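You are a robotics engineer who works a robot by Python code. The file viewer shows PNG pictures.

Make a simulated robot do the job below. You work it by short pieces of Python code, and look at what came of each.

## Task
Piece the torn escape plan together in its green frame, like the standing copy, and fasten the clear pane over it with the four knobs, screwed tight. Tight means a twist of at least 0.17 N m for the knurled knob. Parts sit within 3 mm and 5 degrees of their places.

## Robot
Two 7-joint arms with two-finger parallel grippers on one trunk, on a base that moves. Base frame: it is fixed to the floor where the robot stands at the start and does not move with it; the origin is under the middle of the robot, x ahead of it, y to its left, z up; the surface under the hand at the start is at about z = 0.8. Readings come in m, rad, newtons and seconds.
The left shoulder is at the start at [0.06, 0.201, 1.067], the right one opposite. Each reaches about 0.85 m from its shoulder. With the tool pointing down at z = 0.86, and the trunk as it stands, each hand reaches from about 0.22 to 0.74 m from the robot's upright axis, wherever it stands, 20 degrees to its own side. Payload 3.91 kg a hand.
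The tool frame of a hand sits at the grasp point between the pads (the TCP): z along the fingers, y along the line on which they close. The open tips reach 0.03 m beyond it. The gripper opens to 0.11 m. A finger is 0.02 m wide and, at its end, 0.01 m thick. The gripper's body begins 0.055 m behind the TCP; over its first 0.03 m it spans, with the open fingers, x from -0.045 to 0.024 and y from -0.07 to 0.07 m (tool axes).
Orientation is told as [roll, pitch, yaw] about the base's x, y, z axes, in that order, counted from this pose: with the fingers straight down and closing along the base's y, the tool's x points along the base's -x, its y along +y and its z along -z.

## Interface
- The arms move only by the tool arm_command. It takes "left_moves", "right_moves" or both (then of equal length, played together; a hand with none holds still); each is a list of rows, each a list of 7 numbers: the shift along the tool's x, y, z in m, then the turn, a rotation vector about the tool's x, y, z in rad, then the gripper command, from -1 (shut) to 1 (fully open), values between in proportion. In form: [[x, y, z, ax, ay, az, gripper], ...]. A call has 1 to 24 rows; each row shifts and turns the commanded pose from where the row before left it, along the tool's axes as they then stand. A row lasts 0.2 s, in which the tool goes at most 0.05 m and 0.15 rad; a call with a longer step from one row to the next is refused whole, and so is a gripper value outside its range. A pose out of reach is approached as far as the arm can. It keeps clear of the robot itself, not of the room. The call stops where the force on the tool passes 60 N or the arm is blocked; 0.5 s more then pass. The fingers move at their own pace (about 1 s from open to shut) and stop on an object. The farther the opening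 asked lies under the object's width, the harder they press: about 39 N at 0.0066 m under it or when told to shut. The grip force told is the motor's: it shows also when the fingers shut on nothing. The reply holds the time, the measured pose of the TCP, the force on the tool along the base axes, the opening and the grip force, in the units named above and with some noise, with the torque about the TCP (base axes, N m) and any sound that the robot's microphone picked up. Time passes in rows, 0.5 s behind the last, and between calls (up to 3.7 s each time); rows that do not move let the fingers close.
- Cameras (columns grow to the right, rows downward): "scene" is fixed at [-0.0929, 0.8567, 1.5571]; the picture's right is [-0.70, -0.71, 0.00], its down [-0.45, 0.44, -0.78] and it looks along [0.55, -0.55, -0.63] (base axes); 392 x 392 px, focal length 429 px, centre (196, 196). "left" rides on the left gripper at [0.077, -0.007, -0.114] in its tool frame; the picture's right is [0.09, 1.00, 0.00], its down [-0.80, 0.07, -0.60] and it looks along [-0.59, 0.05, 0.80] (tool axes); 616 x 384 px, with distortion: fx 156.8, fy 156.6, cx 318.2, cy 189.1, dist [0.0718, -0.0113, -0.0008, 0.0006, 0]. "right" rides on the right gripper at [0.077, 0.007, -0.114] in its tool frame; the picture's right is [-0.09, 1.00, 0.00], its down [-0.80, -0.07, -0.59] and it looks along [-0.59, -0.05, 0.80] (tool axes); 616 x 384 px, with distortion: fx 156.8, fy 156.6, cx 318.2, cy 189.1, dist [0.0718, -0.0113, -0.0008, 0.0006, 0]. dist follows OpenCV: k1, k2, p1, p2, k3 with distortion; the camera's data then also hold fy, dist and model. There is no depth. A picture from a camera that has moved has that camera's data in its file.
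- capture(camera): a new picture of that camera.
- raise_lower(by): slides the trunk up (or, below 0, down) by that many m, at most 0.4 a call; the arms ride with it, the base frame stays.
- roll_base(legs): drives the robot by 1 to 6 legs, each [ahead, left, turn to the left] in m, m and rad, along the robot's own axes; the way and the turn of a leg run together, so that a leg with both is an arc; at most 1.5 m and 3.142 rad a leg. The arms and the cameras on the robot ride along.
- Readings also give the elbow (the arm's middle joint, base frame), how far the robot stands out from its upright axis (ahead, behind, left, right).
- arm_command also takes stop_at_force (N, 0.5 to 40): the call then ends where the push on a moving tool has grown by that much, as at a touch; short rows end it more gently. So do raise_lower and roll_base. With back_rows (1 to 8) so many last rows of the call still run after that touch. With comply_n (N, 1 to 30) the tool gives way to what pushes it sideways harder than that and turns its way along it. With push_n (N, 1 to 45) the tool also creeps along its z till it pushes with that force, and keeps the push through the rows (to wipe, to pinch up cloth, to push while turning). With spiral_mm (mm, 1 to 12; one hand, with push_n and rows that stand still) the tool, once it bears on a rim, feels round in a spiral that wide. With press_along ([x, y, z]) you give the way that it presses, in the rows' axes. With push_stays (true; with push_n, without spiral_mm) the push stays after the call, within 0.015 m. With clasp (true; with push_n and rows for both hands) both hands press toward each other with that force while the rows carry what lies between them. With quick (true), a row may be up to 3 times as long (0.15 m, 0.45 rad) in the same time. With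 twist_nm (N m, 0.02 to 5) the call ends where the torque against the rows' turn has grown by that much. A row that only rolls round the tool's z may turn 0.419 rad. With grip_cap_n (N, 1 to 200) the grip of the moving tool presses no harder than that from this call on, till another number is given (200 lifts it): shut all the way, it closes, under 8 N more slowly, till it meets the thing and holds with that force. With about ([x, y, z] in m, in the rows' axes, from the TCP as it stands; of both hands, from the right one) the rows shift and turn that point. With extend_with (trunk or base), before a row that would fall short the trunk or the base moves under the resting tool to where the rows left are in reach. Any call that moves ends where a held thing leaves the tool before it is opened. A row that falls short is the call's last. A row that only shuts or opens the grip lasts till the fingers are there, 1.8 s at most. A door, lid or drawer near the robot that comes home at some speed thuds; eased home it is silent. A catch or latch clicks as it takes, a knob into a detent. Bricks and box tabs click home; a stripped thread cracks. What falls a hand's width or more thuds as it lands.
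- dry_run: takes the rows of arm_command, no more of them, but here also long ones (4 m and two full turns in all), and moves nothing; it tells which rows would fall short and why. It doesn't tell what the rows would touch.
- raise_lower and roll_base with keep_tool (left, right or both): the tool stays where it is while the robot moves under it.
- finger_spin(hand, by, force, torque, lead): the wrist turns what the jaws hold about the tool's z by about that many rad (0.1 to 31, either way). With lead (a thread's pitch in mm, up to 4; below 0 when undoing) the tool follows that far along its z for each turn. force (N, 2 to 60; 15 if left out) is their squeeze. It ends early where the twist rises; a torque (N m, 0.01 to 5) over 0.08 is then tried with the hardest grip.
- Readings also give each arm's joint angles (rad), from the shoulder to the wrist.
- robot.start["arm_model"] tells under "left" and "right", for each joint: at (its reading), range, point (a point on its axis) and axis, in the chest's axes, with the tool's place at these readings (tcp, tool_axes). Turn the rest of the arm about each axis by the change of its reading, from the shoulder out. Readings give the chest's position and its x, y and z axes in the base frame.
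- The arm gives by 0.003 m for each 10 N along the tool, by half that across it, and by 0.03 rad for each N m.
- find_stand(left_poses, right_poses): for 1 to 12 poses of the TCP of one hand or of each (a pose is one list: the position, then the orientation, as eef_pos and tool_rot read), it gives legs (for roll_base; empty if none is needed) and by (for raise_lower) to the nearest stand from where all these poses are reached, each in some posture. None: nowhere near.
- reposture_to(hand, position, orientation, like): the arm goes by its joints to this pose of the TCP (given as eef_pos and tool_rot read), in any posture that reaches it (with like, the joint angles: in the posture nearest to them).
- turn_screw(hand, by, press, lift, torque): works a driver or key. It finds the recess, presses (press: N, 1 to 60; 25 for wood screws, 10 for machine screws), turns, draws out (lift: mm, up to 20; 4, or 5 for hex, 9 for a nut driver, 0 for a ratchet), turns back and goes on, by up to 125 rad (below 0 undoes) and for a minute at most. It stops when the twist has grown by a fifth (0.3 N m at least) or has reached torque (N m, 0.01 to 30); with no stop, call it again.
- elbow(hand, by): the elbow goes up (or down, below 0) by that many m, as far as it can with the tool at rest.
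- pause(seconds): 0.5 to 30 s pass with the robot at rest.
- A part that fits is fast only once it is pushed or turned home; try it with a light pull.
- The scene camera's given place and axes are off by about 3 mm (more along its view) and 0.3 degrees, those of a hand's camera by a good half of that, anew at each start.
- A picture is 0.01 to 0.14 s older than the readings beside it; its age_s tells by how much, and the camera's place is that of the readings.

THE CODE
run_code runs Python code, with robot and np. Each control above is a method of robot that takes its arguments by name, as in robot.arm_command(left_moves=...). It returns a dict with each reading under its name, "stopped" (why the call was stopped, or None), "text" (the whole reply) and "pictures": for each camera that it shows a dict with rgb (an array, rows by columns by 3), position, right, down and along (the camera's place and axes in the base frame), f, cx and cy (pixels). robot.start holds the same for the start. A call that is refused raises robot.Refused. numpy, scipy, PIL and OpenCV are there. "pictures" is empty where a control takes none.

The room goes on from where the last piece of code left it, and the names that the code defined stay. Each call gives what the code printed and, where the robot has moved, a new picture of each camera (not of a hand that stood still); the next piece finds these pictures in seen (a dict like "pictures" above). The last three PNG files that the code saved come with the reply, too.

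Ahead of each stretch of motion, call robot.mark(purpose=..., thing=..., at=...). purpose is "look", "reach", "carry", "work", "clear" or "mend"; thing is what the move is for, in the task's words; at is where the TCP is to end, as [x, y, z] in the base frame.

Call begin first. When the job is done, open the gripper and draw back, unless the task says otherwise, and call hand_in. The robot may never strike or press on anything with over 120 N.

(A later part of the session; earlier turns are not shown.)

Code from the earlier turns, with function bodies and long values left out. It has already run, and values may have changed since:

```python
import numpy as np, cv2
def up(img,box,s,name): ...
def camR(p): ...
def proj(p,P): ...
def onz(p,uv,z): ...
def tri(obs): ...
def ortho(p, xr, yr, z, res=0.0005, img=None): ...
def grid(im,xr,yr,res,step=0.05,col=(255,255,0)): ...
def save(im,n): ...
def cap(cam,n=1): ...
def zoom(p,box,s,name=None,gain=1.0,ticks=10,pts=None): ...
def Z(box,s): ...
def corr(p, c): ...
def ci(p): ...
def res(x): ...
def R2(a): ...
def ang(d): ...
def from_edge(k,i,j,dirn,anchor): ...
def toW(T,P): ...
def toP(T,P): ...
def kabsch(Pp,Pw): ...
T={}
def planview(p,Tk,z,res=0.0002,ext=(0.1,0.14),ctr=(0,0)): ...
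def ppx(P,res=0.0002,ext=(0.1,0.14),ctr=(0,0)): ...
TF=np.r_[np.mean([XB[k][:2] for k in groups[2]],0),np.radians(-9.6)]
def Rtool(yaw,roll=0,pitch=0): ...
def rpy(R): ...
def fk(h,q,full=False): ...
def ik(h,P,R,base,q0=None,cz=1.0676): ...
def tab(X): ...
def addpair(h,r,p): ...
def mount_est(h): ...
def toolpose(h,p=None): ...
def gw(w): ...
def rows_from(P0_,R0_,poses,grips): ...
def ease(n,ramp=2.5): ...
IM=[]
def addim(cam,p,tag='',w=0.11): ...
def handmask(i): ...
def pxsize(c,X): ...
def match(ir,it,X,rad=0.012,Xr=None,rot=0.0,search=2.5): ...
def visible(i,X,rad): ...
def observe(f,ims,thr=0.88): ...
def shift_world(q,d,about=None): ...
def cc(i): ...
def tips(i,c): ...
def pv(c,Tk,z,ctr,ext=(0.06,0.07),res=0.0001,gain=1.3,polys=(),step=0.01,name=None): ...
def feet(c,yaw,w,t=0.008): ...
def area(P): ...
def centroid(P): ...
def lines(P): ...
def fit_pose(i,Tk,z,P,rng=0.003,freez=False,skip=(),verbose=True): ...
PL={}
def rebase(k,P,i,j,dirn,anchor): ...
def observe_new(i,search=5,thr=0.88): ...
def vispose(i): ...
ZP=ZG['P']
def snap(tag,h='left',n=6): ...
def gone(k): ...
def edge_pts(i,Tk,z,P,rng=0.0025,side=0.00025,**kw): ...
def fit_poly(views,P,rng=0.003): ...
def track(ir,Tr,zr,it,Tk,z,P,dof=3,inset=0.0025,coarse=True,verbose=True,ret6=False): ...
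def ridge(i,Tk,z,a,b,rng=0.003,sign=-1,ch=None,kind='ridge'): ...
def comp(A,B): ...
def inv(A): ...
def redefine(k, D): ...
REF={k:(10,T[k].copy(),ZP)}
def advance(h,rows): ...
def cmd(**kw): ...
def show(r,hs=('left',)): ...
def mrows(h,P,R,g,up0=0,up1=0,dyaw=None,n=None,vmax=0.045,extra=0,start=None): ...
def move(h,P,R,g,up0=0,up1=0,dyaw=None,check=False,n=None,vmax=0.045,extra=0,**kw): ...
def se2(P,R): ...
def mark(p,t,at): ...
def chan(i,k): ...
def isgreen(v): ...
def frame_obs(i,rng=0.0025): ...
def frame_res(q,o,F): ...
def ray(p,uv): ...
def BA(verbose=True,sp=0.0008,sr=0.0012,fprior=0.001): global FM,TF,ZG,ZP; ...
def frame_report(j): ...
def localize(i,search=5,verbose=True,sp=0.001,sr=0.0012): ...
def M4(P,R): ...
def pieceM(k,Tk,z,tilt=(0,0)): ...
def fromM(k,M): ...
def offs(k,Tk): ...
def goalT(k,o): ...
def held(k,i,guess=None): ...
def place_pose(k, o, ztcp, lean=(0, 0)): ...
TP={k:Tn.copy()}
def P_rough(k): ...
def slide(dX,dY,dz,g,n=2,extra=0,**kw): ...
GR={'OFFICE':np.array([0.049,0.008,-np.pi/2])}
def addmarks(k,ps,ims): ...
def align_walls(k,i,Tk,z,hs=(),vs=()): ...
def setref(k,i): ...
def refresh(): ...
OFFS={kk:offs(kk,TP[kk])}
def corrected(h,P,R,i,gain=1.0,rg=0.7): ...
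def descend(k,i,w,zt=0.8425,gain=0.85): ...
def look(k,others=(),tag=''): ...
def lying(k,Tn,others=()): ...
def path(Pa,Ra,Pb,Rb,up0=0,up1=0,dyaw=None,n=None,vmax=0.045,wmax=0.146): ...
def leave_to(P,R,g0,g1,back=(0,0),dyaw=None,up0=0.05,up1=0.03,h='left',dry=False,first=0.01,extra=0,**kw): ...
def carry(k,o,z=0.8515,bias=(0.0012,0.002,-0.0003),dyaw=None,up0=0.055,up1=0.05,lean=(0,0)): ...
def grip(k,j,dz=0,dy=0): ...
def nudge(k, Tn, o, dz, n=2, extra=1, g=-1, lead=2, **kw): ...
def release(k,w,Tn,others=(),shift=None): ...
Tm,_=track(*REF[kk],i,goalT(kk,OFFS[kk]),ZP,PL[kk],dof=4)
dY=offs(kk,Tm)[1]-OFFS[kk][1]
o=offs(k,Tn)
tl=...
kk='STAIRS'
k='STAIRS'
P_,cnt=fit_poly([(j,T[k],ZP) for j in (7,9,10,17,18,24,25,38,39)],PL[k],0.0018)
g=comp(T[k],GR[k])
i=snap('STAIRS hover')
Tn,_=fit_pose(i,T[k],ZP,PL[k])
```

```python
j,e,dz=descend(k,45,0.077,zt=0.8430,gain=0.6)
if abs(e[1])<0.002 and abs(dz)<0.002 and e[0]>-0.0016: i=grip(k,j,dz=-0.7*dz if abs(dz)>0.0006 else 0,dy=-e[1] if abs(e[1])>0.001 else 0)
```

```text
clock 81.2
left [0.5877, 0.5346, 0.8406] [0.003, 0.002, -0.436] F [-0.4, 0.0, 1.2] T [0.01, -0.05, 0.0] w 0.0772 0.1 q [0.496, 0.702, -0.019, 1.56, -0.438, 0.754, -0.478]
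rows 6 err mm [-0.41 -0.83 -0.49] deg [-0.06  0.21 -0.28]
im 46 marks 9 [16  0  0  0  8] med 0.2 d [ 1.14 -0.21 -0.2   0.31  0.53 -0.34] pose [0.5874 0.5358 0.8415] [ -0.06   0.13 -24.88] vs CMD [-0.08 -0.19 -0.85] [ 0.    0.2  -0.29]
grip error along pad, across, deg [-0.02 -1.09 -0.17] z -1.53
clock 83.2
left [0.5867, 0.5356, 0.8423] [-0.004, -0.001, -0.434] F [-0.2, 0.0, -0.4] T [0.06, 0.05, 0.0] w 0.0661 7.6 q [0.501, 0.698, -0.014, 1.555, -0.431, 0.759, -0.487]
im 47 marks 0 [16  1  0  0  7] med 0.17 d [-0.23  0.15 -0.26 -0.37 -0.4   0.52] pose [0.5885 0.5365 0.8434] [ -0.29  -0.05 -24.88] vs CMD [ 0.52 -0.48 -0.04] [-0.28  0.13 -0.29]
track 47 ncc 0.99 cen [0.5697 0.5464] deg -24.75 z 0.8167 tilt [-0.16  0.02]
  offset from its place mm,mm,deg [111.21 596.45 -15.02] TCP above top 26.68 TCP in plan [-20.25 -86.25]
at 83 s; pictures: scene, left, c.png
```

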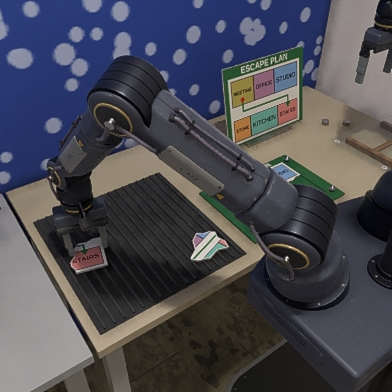

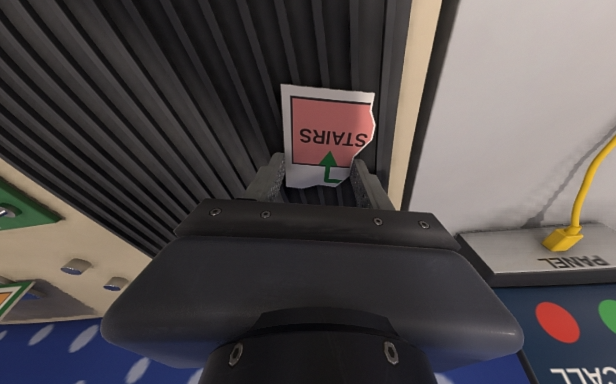

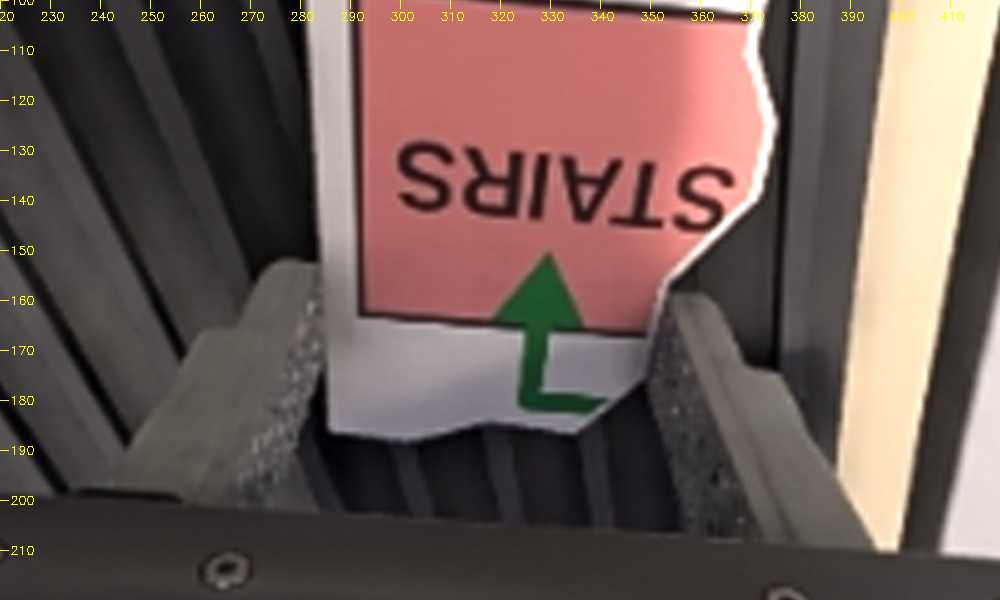

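```python
i,Tn,z,tl=carry(k,(0.8,1.0,0),bias=(0.002,-0.001,0),up0=0.06,up1=0.06)
for kk in ['KITCHEN','STORE']: Tm,_=track(*REF[kk],i,goalT(kk,OFFS[kk]),ZP,PL[kk],dof=3); print(offs(kk,Tm))
zoom(IM[i],(100,0,500,220),3.8,'c.png',ticks=20,gain=1.2); frame_report(i)
```

```text
clock 88.2
left [0.3783, -0.0262, 0.8528] [-0.001, 0.002, -0.178] F [-1.2, 0.1, -0.1] T [0.02, 0.02, 0.0] w 0.066 7.8 q [-0.852, 1.11, 0.007, 1.585, -0.346, 0.745, 1.129]
rows 20
im 48 marks 0 [128   0   0   0  30] med 0.18 d [-0.56 -0.74  0.1  -0.06  0.57 -0.38] pose [ 0.3797 -0.0254  0.8523] [ -0.04   0.14 -10.18] vs CMD [-3.34  2.33  0.83] [-0.01  0.14 -0.33]
track 48 ncc 0.98 cen [ 0.359  -0.0204] deg -10.07 z 0.8259 tilt [ 0.08 -0.01]
  offset from its place mm,mm,deg [-0.77  2.2  -0.34] TCP above top 26.47 TCP in plan [-20.19 -86.38]
track 48 ncc 0.963 cen [0.3574 0.0697] deg -9.73 z 0.8162 tilt [0. 0.]
[-0.26  1.47 -0.01]
track 48 ncc 0.968 cen [0.3851 0.1414] deg -9.79 z 0.8162 tilt [0. 0.]
[-0.65 -0.28 -0.07]
48 {(0, -1, 0): (55, 0.02), (0, 0, -1): (30, -0.07), (0, 0, 1): (43, 0.07), (4, -1, -1): (20, -0.0), (4, -1, 1): (7, 0.1), (4, 1, 1): (3, 0.67)}
at 88 s; pictures: scene, left, c.png
```

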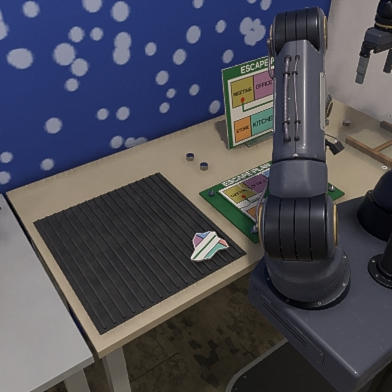

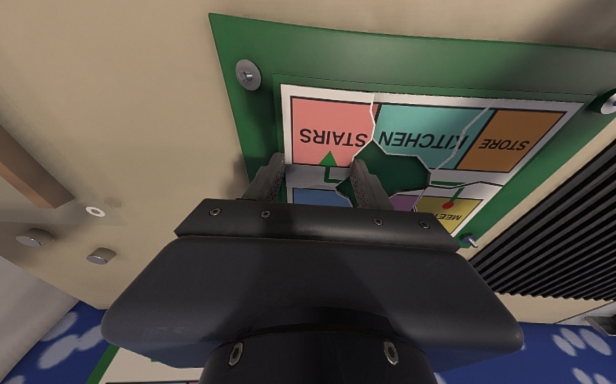

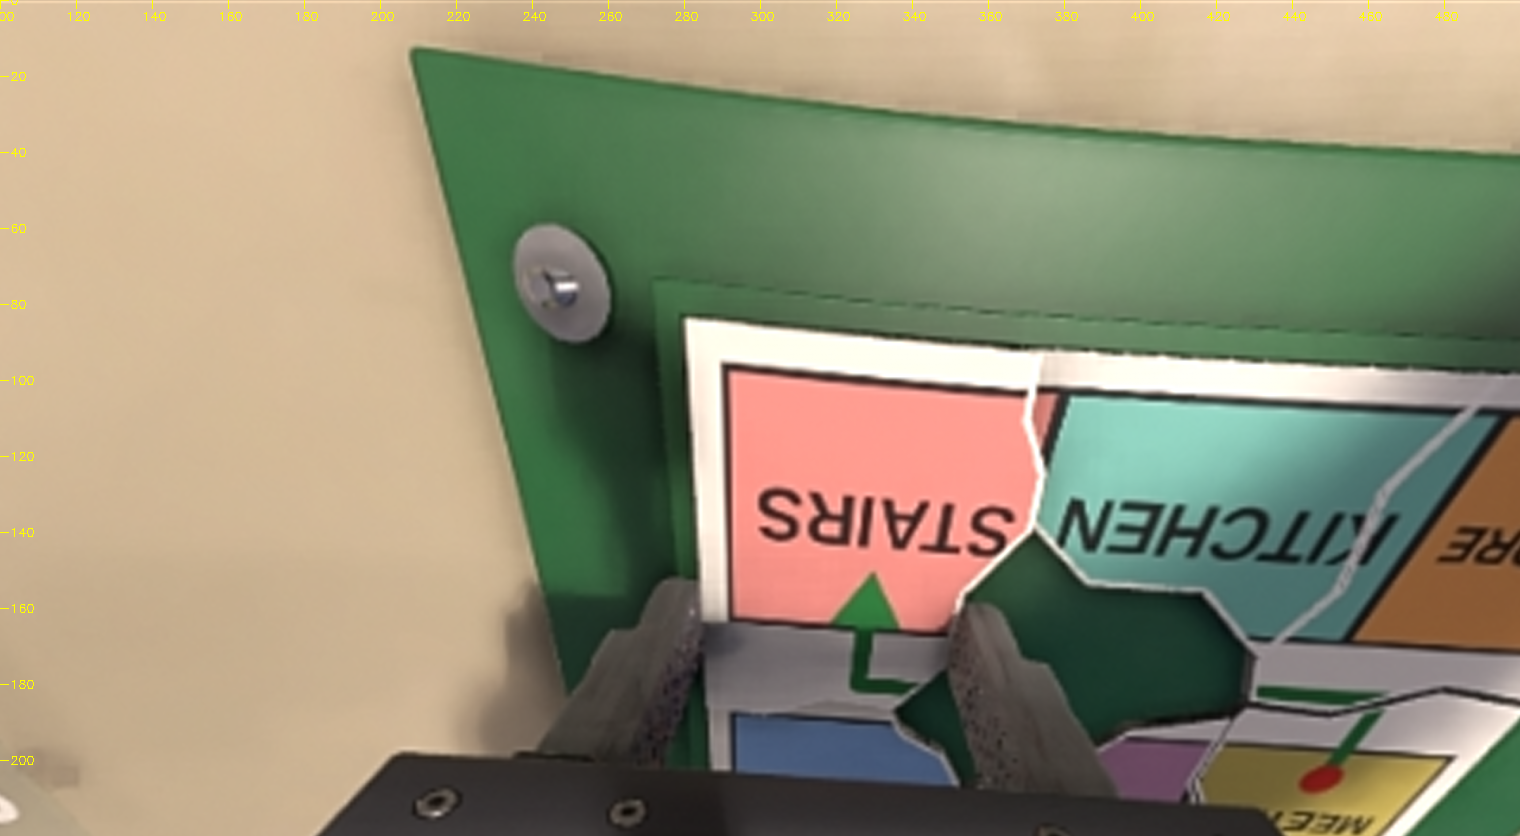

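```python
r=nudge(k,Tn,(0.3,1.3,-0.1),-0.0035,n=2,lead=1); i,Tn,z,tl=look(k,['KITCHEN'])
o=offs(k,Tn)
if abs(o[0]-0.7)<0.8 and abs(o[1]-0.9)<0.9 and abs(o[2])<0.4:
    r=nudge(k,Tn,(0.6,0.8,o[2]*0.5),0.8447-vispose(i)[0][2],n=3,lead=1); i,Tn,z,tl=look(k,['KITCHEN'])
```

```text
clock 88.8
left [0.3807, -0.0272, 0.8485] [-0.001, 0.004, -0.178] F [0.6, 0.3, -0.4] T [0.02, -0.02, -0.01] w 0.066 8.0 q [-0.85, 1.122, 0.007, 1.576, -0.346, 0.744, 1.129]
im 49 marks 0 [124   0   0   0  23] med 0.14 d [-0.54 -1.02 -0.52  0.53  0.36 -0.24] pose [ 0.3807 -0.0269  0.8484] [ -0.03   0.09 -10.18] vs CMD [-3.29  1.79  0.43] [-0.01  0.1  -0.57]
track 49 ncc 0.98 cen [ 0.36   -0.0219] deg -10.06 z 0.8219 tilt [0.13 0.  ]
  offset from its place mm,mm,deg [ 0.48  0.89 -0.34] TCP above top 26.49 TCP in plan [-20.22 -86.38]
  KITCHEN [-0.32  1.39 -0.01]
clock 89.7
left [0.3814, -0.029, 0.8446] [0.002, 0.003, -0.17] F [1.4, -0.1, 0.7] T [-0.02, -0.05, 0.0] w 0.066 8.1 q [-0.85, 1.133, 0.002, 1.571, -0.344, 0.737, 1.136]
im 50 marks 0 [122   0   0   0  23] med 0.13 d [-0.07 -0.83 -0.02  0.47  0.34  0.84] pose [ 0.3814 -0.0272  0.8449] [-0.07  0.08 -9.64] vs CMD [-2.7   1.54  0.65] [-0.06  0.09 -0.2 ]
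track 50 ncc 0.981 cen [ 0.3607 -0.0224] deg -9.52 z 0.8184 tilt [ 0.1  -0.01]
  offset from its place mm,mm,deg [1.22 0.5  0.21] TCP above top 26.51 TCP in plan [-20.22 -86.36]
  KITCHEN [-0.3   1.61  0.01]
at 90 s; pictures: scene, left
```

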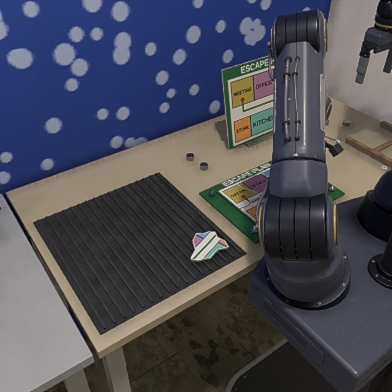

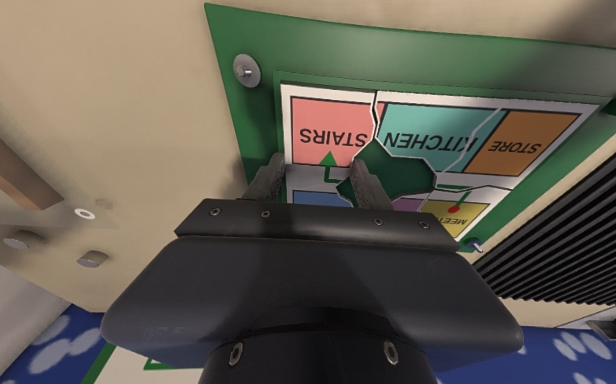

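```python
i,Tn,z,tl=release(k,0.072,Tn,['KITCHEN','STORE'],shift=(-2.2,-1.1,0))
kk='CENTER'; T[kk],_=fit_pose(33,T[kk],ZP,PL[kk])
pv(cc(33),T[kk],ZP,(0,-0.01),(0.06,0.065),0.000125,polys=[PL[kk]],gain=1.1,name='b.png')
pv(cc(i),TF,ZP,(-0.025,-0.035),(0.075,0.1),0.00015,gain=1.2,name='a.png',polys=[toP(TF,toW(TP[a],PL[a])) for a in TP]); print(centroid(PL[kk]))
```

```text
clock 91.5
left [0.3785, -0.0302, 0.8439] [0.002, 0.003, -0.173] F [-0.1, 0.2, 0.1] T [-0.01, 0.02, -0.02] w 0.0738 0.1 q [-0.859, 1.133, 0.002, 1.574, -0.344, 0.735, 1.14]
  > left_mean force: [0.4, 0.22, 0.46]
  > right_mean force: [0.16, -0.18, 0.25]
im 51 marks 0 [121   0   0   0  22] med 0.16 d [-0.13 -1.66 -1.1  -0.81  0.91  0.09] pose [ 0.3787 -0.0281  0.8449] [ 0.06  0.03 -9.79] vs CMD [-2.99  1.27  0.59] [ 0.07  0.02 -0.34]
track 51 ncc 0.983 cen [ 0.3589 -0.0226] deg -9.65 z 0.8164 tilt [0.08 0.1 ]
STAIRS [-0.56  0.02  0.07] height over flat 0.14
  KITCHEN [-0.32  1.39 -0.01]
  STORE [-0.71 -0.38 -0.05]
fit n 199 med 0.19 z 0.8162 {0: -0.09, 1: 0.03, 2: -0.32, 4: -0.01, 6: 0.27, 7: -0.12, 8: -0.31, 9: -0.19, 11: -0.28, 12: 0.55}
[-0.0021345  -0.01604002]
at 92 s; pictures: scene, left, b.png, a.png
```

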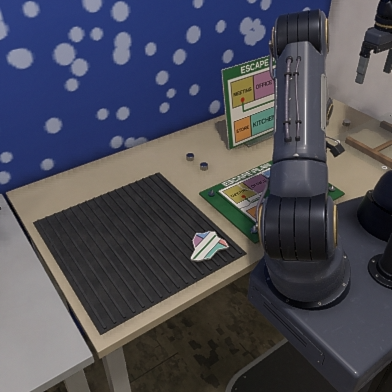

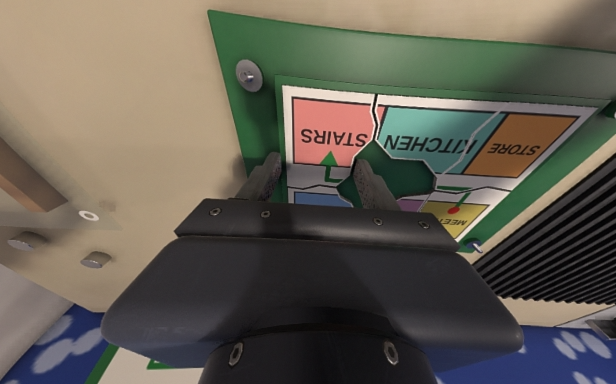

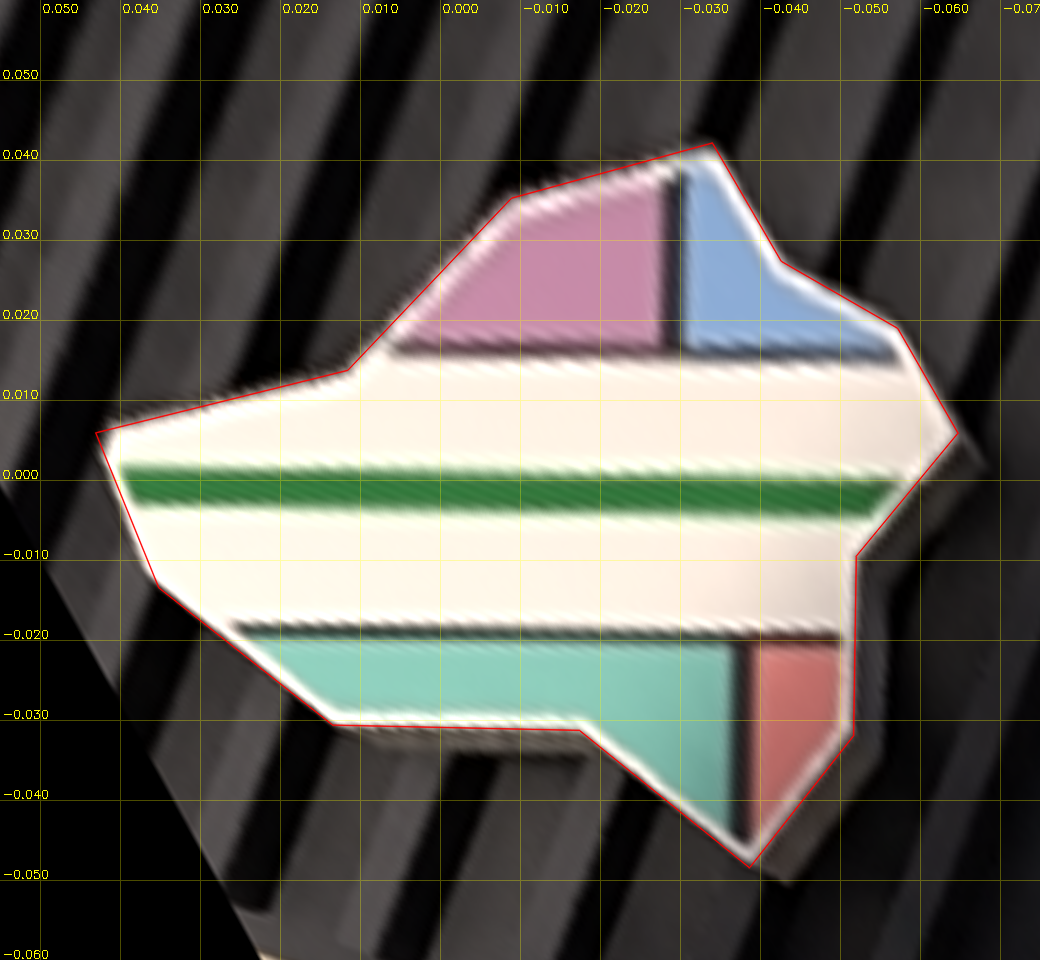

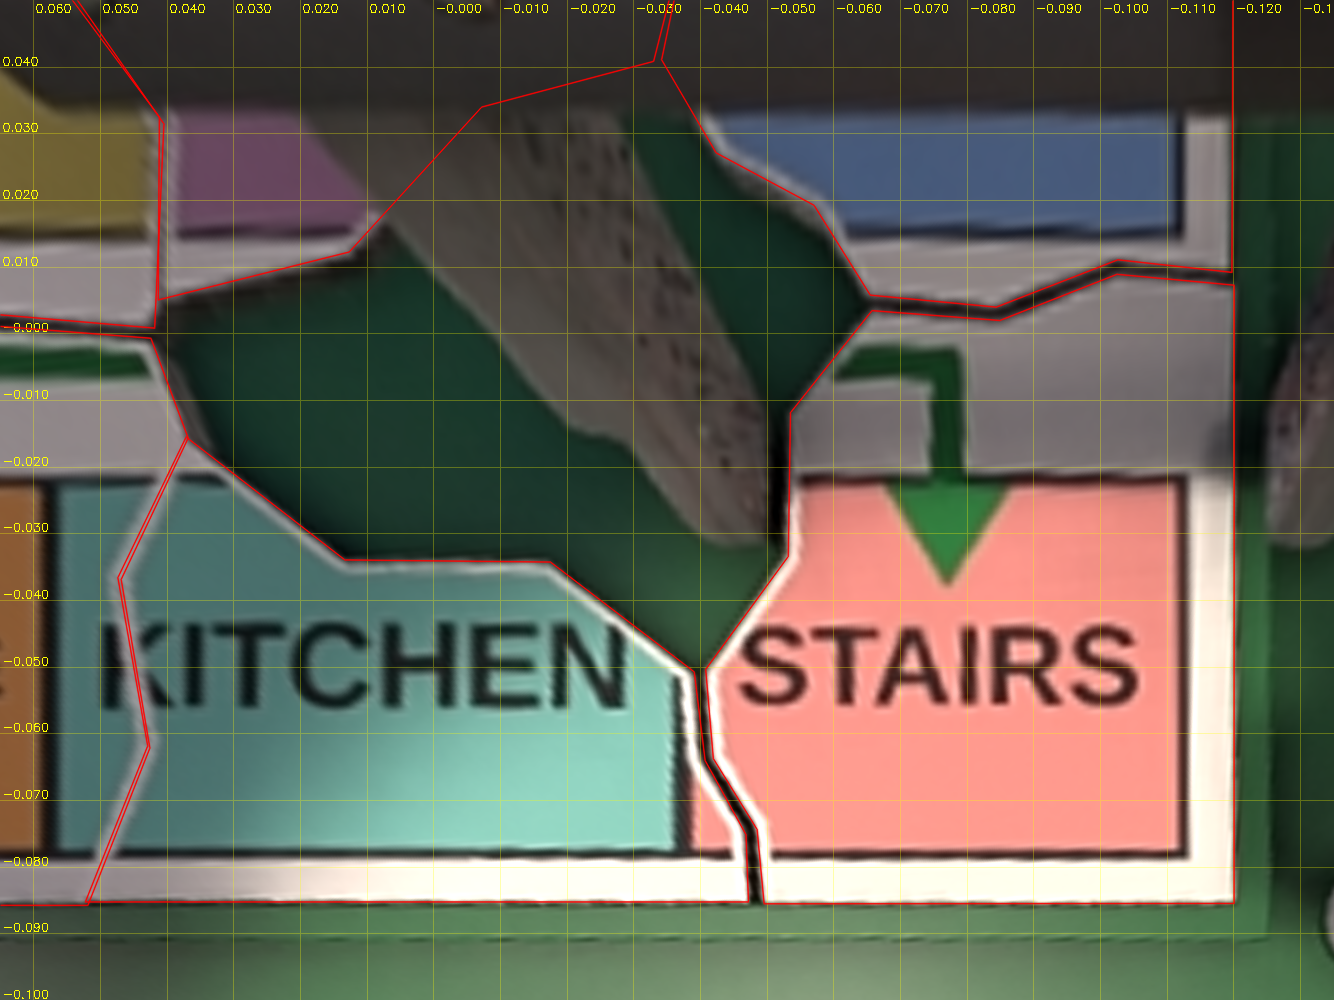

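```python
k='CENTER'; OFFS['KITCHEN']=np.array([-0.35,1.6,0])
PL[k]=np.vstack([[(0.0063,0.0415)],PL[k][1:],[(0.0015,0.0417)]])
redefine(k,align_walls(k,33,T[k],ZP,hs=[(0.0147,0.003,-0.026),(-0.0214,0.022,-0.034)]))
redefine(k,np.array([0,0.0005,0])); print((PL[k]*1000).round(1).tolist())
GR[k]=np.array([0.001,-0.006,-np.pi/2])
g=comp(T[k],GR[k]); mark('reach','centre piece of the plan',[*g[:2],0.843])
r=leave_to(np.r_[g[:2]+[0.001,0],0.866],Rtool(g[2]),gw(0.072),gw(0.082),extra=1,up0=0.06,up1=0.04)
i=snap('CENTER hover'); localize(i); Tn,_=fit_pose(i,T[k],ZP,PL[k]); print(Tn,T[k])
P_,cnt=fit_poly([(j,T[k],ZP) for j in (1,4,7,9,10,30,31,33,36,i)],PL[k],0.0018); print(cnt,(P_*1000).round(1).tolist())
pv(cc(i),T[k],ZP,(0,-0.01),(0.06,0.065),0.000125,polys=[P_]+feet(GR[k][:2],GR[k][2],0.078)+[(toP(TF,toW(goalT(a,OFFS[a]),PL[a])),(0,255,0)) for a in OFFS],gain=1.1,name='a.png');
```

```text
h [[16.52, 3.0], [16.3, -26.0]]
h [[-18.71, 22.0], [-19.76, -34.0]]
d [ 1.81  0.   -1.  ] res [ 0.32  0.04 -0.22 -0.14]
[[3.5, 41.1], [11.5, 11.3], [33.3, -8.8], [40.7, -33.7], [26.0, -42.6], [17.9, -57.3], [5.0, -65.1], [-10.6, -52.6], [-33.1, -52.7], [-49.8, -40.0], [-33.0, -18.4], [-32.9, 12.4], [-16.1, 34.5], [-1.3, 41.2]]
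clock 94.6
left [0.4002, 0.3415, 0.8664] [0.001, 0.003, -1.396] F [-0.4, -0.3, 0.1] T [0.0, 0.03, -0.04] w 0.0817 0.0 q [0.031, 0.459, 0.005, 2.361, -0.883, 0.464, -0.436]
rows 14
im 52 marks 4 [0 0 0 0 0] med 0.42 d [ 0.13 -0.21  0.01  0.85  0.04 -0.77] pose [0.4014 0.3411 0.8671] [  0.06   0.08 -80.05] vs CMD [-1.53  1.26  1.12] [ 0.09 -0.04 -0.31]
fit n 159 med 0.15 z 0.8162 {0: -0.11, 2: -0.3, 3: 0.08, 4: 0.29, 5: 0.06, 6: -0.04, 7: -0.16, 8: -0.18, 10: -0.08}
[0.39960528 0.3452843  0.1745026 ] [0.39991324 0.34555634 0.17902146]
[140, 124, 132, 96, 84, 77, 149, 126, 112, 105, 104, 104, 20, 2] [[3.5, 41.1], [11.0, 11.7], [32.9, -8.6], [40.0, -34.0], [25.9, -42.6], [18.1, -57.1], [4.6, -65.0], [-10.9, -52.7], [-32.8, -52.4], [-49.8, -40.2], [-33.4, -18.8], [-33.3, 11.6], [-14.6, 35.8], [-1.6, 41.2]]
at 95 s; pictures: scene, left, a.png
```

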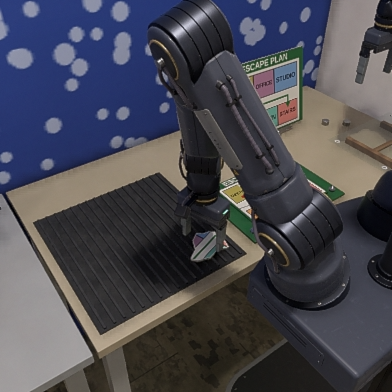

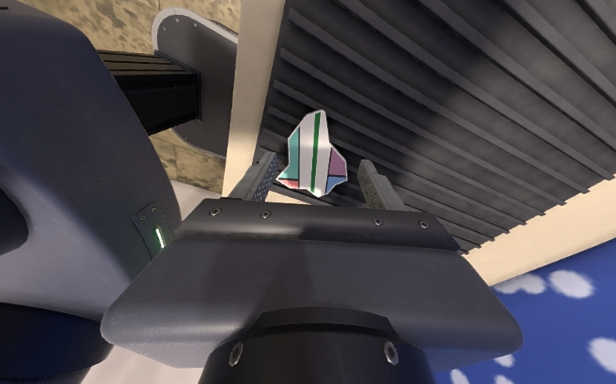

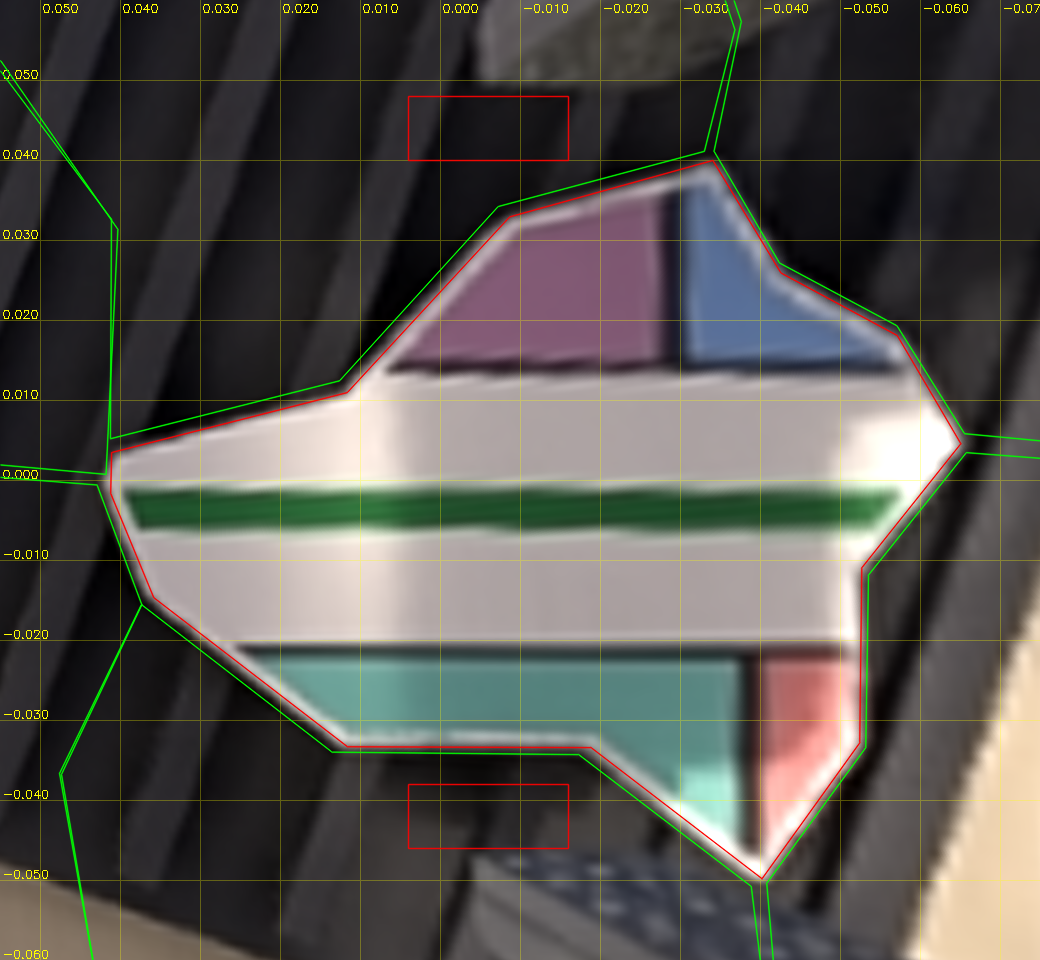

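```python
PL[k]=P_; T[k],_=fit_pose(i,T[k],ZP,PL[k])
j,e,dz=descend(k,i,0.078,zt=0.8436,gain=0.6)
dz+=0.0002
if abs(e[1])<0.002 and abs(dz)<0.002 and e[0]<0.0016: i=grip(k,j,dz=-0.7*dz if abs(dz)>0.0005 else 0,dy=-e[1] if abs(e[1])>0.001 else 0)
```

```text
fit n 157 med 0.1 z 0.8162 {0: -0.06, 2: -0.1, 3: 0.02, 4: -0.01, 5: -0.03, 6: -0.01, 7: -0.12, 8: 0.04, 10: -0.17}
clock 95.8
left [0.4011, 0.3408, 0.8434] [0.0, 0.004, -1.395] F [0.2, -0.1, -0.1] T [0.01, -0.02, -0.02] w 0.0778 0.1 q [0.019, 0.548, -0.045, 2.358, -1.014, 0.389, -0.318]
rows 6 err mm [-0.52  2.37  0.62] deg [ 0.17 -0.   -0.45]
im 53 marks 3 [0 0 0 0 0] med 0.4 d [ 0.    0.13  0.11 -0.28 -0.35 -0.51] pose [0.402  0.3408 0.843 ] [ -0.02   0.11 -80.06] vs CMD [-0.8   2.03  0.11] [ 0.17  0.01 -0.44]
grip error along pad, across, deg [-1.23  0.34 -0.23] z -0.57
clock 97.8
left [0.401, 0.3399, 0.8437] [0.0, 0.003, -1.395] F [-0.7, 0.4, 0.3] T [0.02, -0.01, 0.02] w 0.0663 6.1 q [0.017, 0.552, -0.044, 2.356, -1.012, 0.387, -0.316]
  > left_mean force: [-0.01, -0.11, 0.03]
  > right_mean force: [0.11, -0.02, 0.19]
numpy/_core/fromnumeric.py:3860: RuntimeWarning: Mean of empty slice.
  return _methods._mean(a, axis=axis, dtype=dtype,
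numpy/_core/_methods.py:144: RuntimeWarning: invalid value encountered in scalar divide
  ret = ret.dtype.type(ret / rcount)
im 54 marks 0 [0 0 0 0 0] med nan d [0. 0. 0. 0. 0. 0.] pose [0.4028 0.341  0.8424] [ -0.05  -0.   -79.98] vs CMD [-0.04  2.17 -0.53] [ 0.06  0.02 -0.36]
track 54 ncc 0.988 cen [0.3998 0.3284] deg 10.0 z 0.8157 tilt [-0.   -0.65]
  offset from its place mm,mm,deg [-56.79 284.34  19.72] TCP above top 26.72 TCP in plan [ 1.05 -4.7 ]
at 98 s; pictures: scene, left, c.png
```

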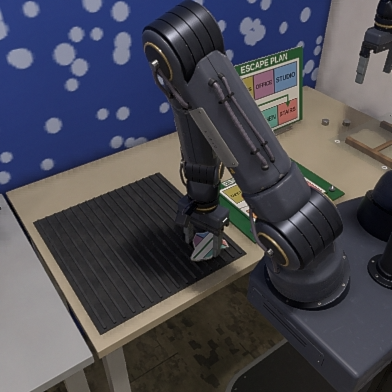

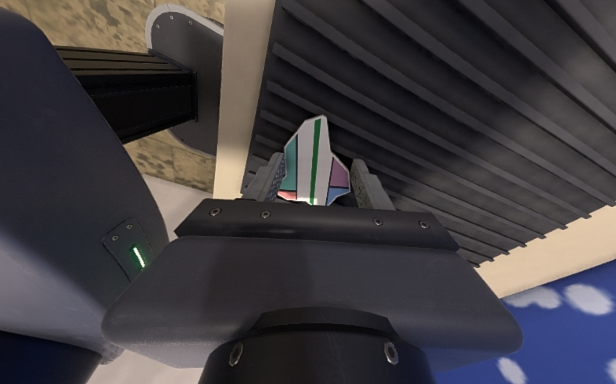

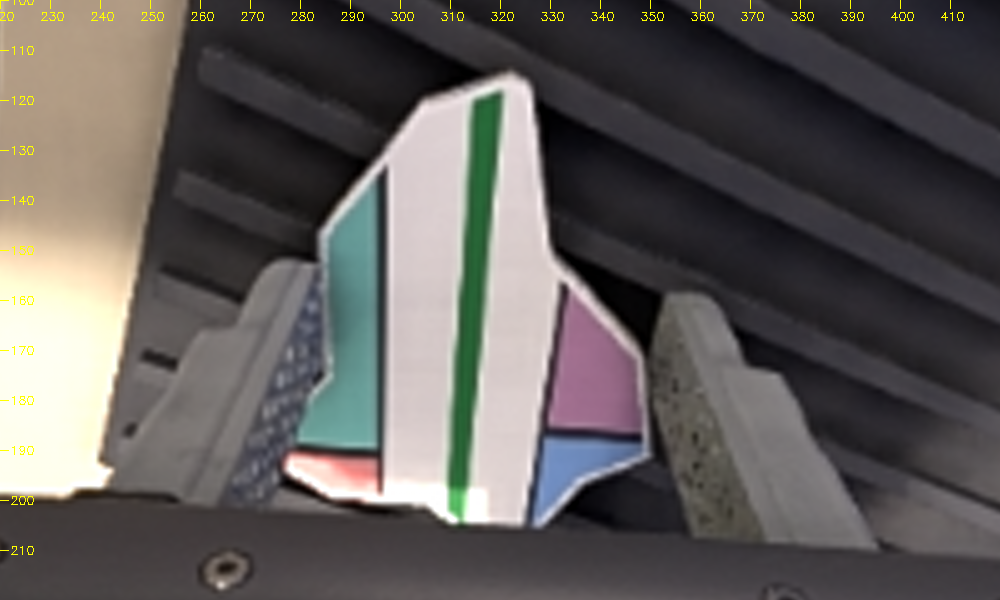

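```python
def carry(k,o,z=0.8515,bias=(0.0012,0.002,-0.0003),dyaw=None,up0=0.055,up1=0.05,lean=(0,0)):
    P,R=place_pose(k,o,z,lean); mark('carry','centre piece of the plan',[*P[:2],0.8465])
    leave_to(P+bias,R,-1,-1,dyaw=dyaw,up0=up0,up1=up1,first=0.006,extra=1); i=snap(k+' hover'); localize(i); return (i,)+held(k,i)
i,Tn,z,tl=carry(k,(0.1,0.3,0),z=0.852,bias=(0.0022,-0.0005,0),up0=0.05,up1=0.05)
for kk in ['KITCHEN','STORE','OFFICE','MEETING']: Tm,_=track(*REF[kk],i,goalT(kk,OFFS[kk]),ZP,PL[kk],dof=3); print(offs(kk,Tm),OFFS[kk])
zoom(IM[i],(100,0,500,220),3.8,'c.png',ticks=20,gain=1.2); frame_report(i)
```

```text
clock 100.8
left [0.4141, 0.0494, 0.8492] [0.001, 0.001, -1.744] F [0.2, -1.0, -0.8] T [0.02, 0.02, 0.05] w 0.0663 5.4 q [-0.49, 1.019, 0.265, 1.765, -0.77, 0.766, -0.258]
rows 13
im 55 marks 7 [41  0  0  0  0] med 0.19 d [-1.15 -1.07 -0.62 -0.38 -0.04  0.5 ] pose [0.4141 0.05   0.8505] [  0.18   0.08 -99.96] vs CMD [-3.07  0.85 -1.48] [ 0.04 -0.19 -0.26]
track 55 ncc 0.965 cen [0.407  0.0392] deg -10.0 z 0.8237 tilt [ 0.28 -0.51]
  offset from its place mm,mm,deg [-0.8   0.49 -0.28] TCP above top 26.84 TCP in plan [ 0.94 -4.66]
track 55 ncc 0.99 cen [0.3572 0.07  ] deg -9.7 z 0.8162 tilt [0. 0.]
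[-0.5   1.73  0.02] [-0.35  1.6   0.  ]
track 55 ncc 0.96 cen [0.3849 0.1418] deg -9.76 z 0.8162 tilt [0. 0.]
[-0.85  0.07 -0.04] [-0.6   0.1  -0.05]
track 55 ncc 0.98 cen [0.4703 0.058 ] deg -9.91 z 0.8162 tilt [0. 0.]
[ 0.37  1.15 -0.19] [ 0.65  1.28 -0.12]
track 55 ncc 0.946 cen [0.4673 0.1314] deg -9.98 z 0.8162 tilt [0. 0.]
[ 0.34 -0.02 -0.25] [ 0.51 -0.14 -0.39]
55 {(0, -1, 0): (38, 0.03), (0, 1, 0): (3, 0.18)}
at 101 s; pictures: scene, left, c.png
```

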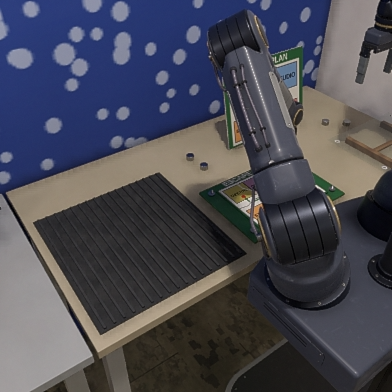

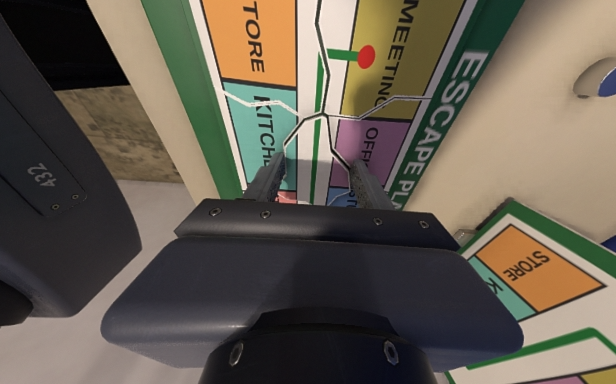

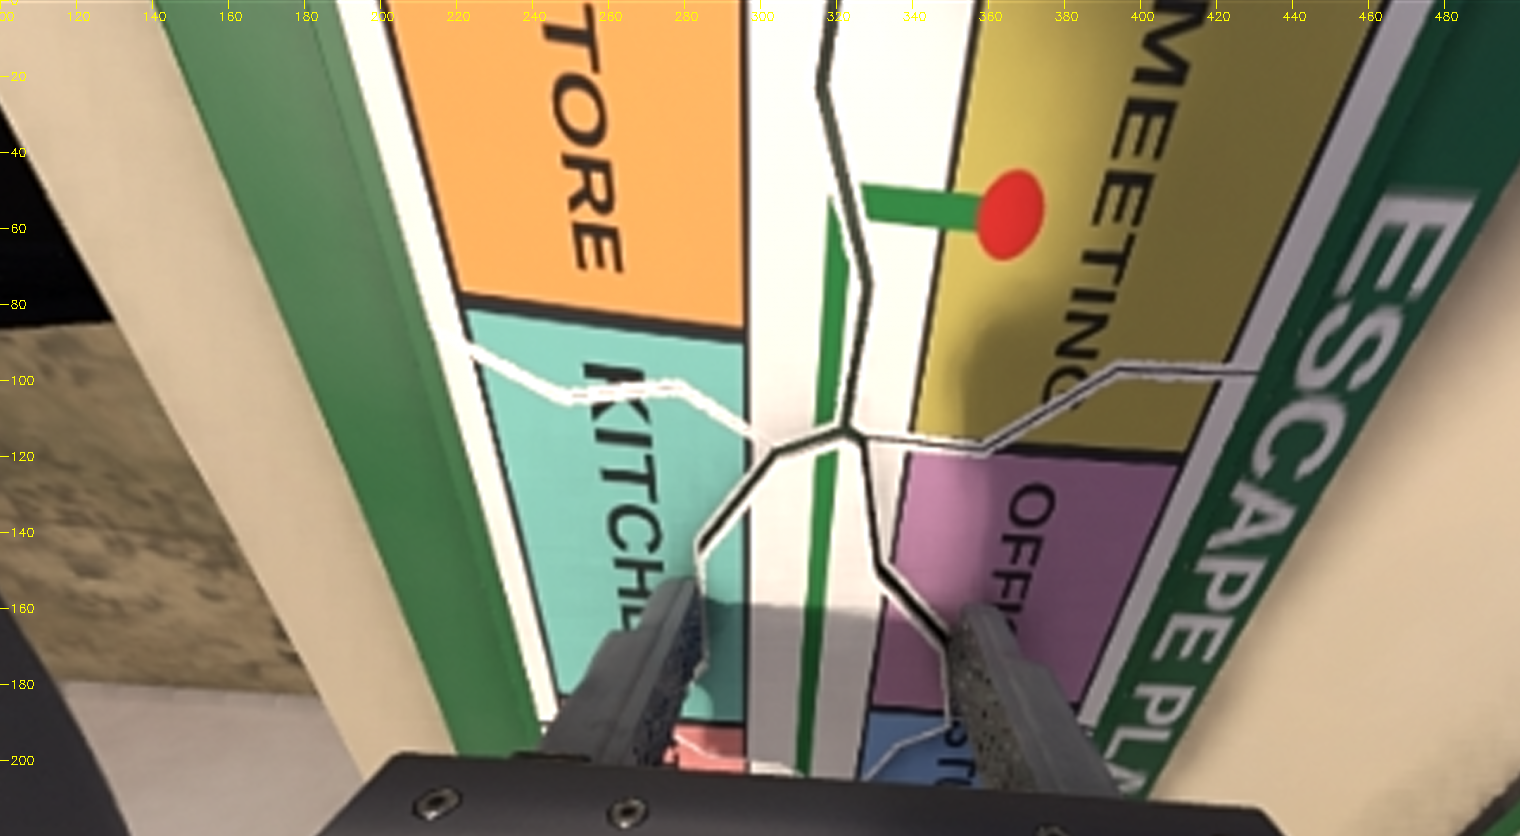

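```python
r=nudge(k,Tn,(-0.35,0.4,-0.15),-0.0043,n=3,lead=1); i,Tn,z,tl=look(k,['KITCHEN','OFFICE'])
pv(cc(i),TF,ZP,(0,0),(0.06,0.07),0.000125,gain=1.1,name='a.png',polys=[toP(TF,toW(Tn,PL[k]))]+[(toP(TF,toW(goalT(a,OFFS[a]),PL[a])),(0,255,0)) for a in OFFS]);
```

```text
clock 101.6
left [0.414, 0.0491, 0.8475] [0.001, 0.001, -1.744] F [0.4, 0.7, 0.6] T [-0.04, -0.02, 0.01] w 0.0663 6.0 q [-0.49, 1.028, 0.264, 1.759, -0.771, 0.761, -0.258]
im 56 marks 7 [39  0  0  0  0] med 0.16 d [-0.67 -1.24 -0.23 -0.98  1.01  2.5 ] pose [0.4149 0.0489 0.8475] [  0.08   0.05 -99.99] vs CMD [-2.62 -0.08 -0.16] [ 0.04 -0.09 -0.42]
track 56 ncc 0.965 cen [0.4078 0.0381] deg -10.03 z 0.8207 tilt [ 0.17 -0.55]
  offset from its place mm,mm,deg [ 0.17 -0.43 -0.3 ] TCP above top 26.83 TCP in plan [ 0.99 -4.65]
  KITCHEN [-0.46  1.78 -0.05]
  OFFICE [ 0.43  1.18 -0.22]
at 102 s; pictures: scene, left, a.png
```

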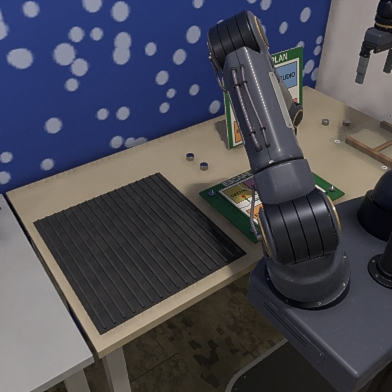

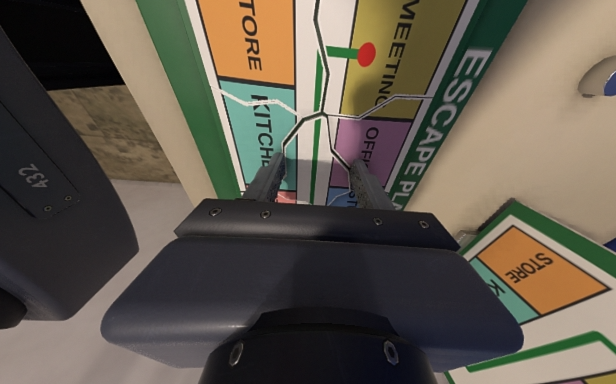

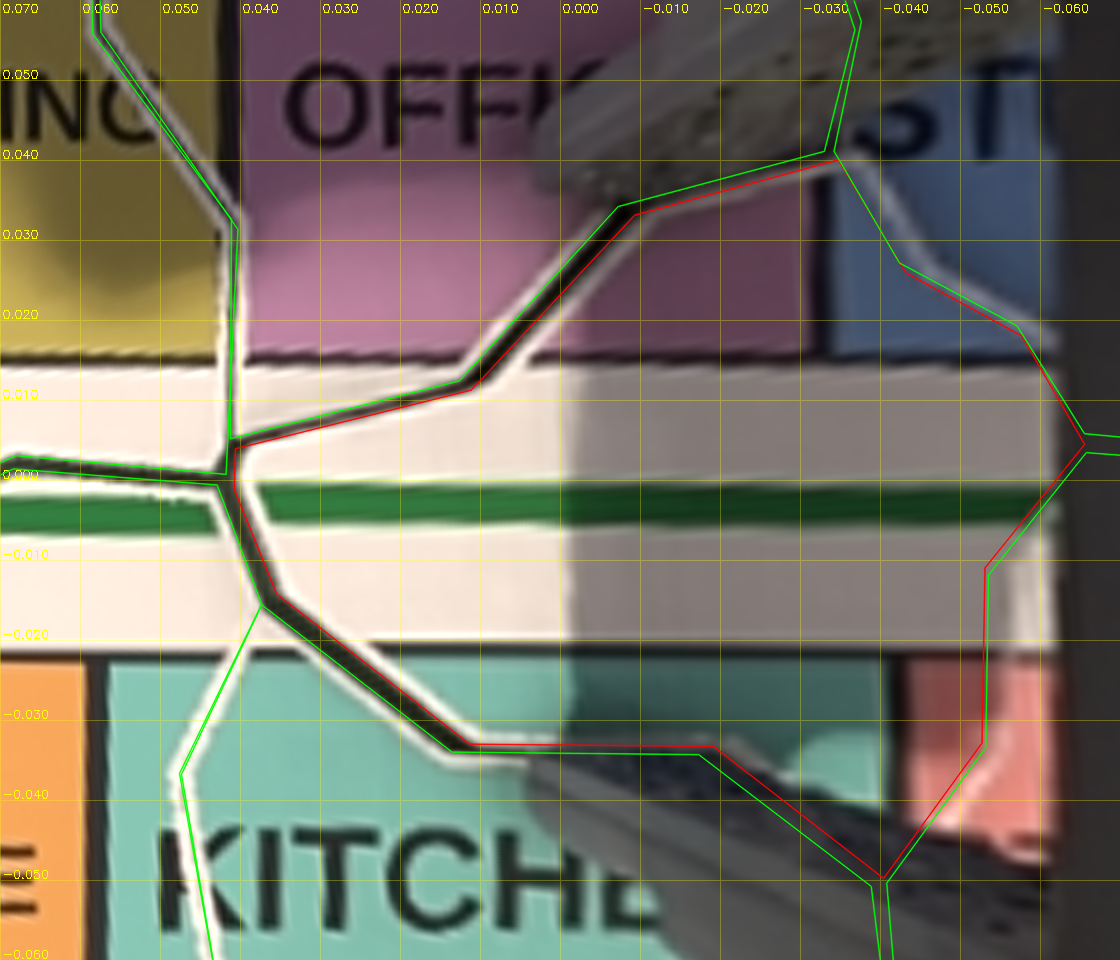

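```python
r=nudge(k,Tn,(0.0,0.5,-0.2),-0.0011,n=1,lead=1); i,Tn,z,tl=look(k,['KITCHEN','OFFICE'])
o=offs(k,Tn)
if abs(o[0])<0.7 and abs(o[1]-0.3)<0.7 and abs(o[2])<0.5 and z<0.8205:
    i,Tn,z,tl=release(k,0.073,Tn,['KITCHEN','OFFICE','STORE','MEETING'])
pv(cc(i),TF,ZP,(0,0.01),(0.095,0.1),0.00018,gain=1.2,name='a.png',step=0);
```

```text
clock 102.1
left [0.414, 0.049, 0.8457] [0.001, 0.001, -1.745] F [0.5, 0.7, 0.0] T [0.01, 0.0, 0.0] w 0.0663 6.2 q [-0.489, 1.031, 0.26, 1.759, -0.775, 0.757, -0.258]
im 57 marks 7 [39  0  0  0  0] med 0.24 d [-0.57 -1.9  -1.63  0.16  0.12  0.28] pose [0.4156 0.0493 0.8458] [  0.07   0.04 -99.96] vs CMD [-1.93 -0.65 -0.77] [ 0.03 -0.08 -0.49]
track 57 ncc 0.965 cen [0.4085 0.0385] deg -10.0 z 0.819 tilt [ 0.17 -0.55]
  offset from its place mm,mm,deg [ 0.77  0.06 -0.28] TCP above top 26.82 TCP in plan [ 0.99 -4.65]
  KITCHEN [-0.42  1.62 -0.01]
  OFFICE [ 0.47  1.14 -0.17]
at 102 s; pictures: scene, a.png
```

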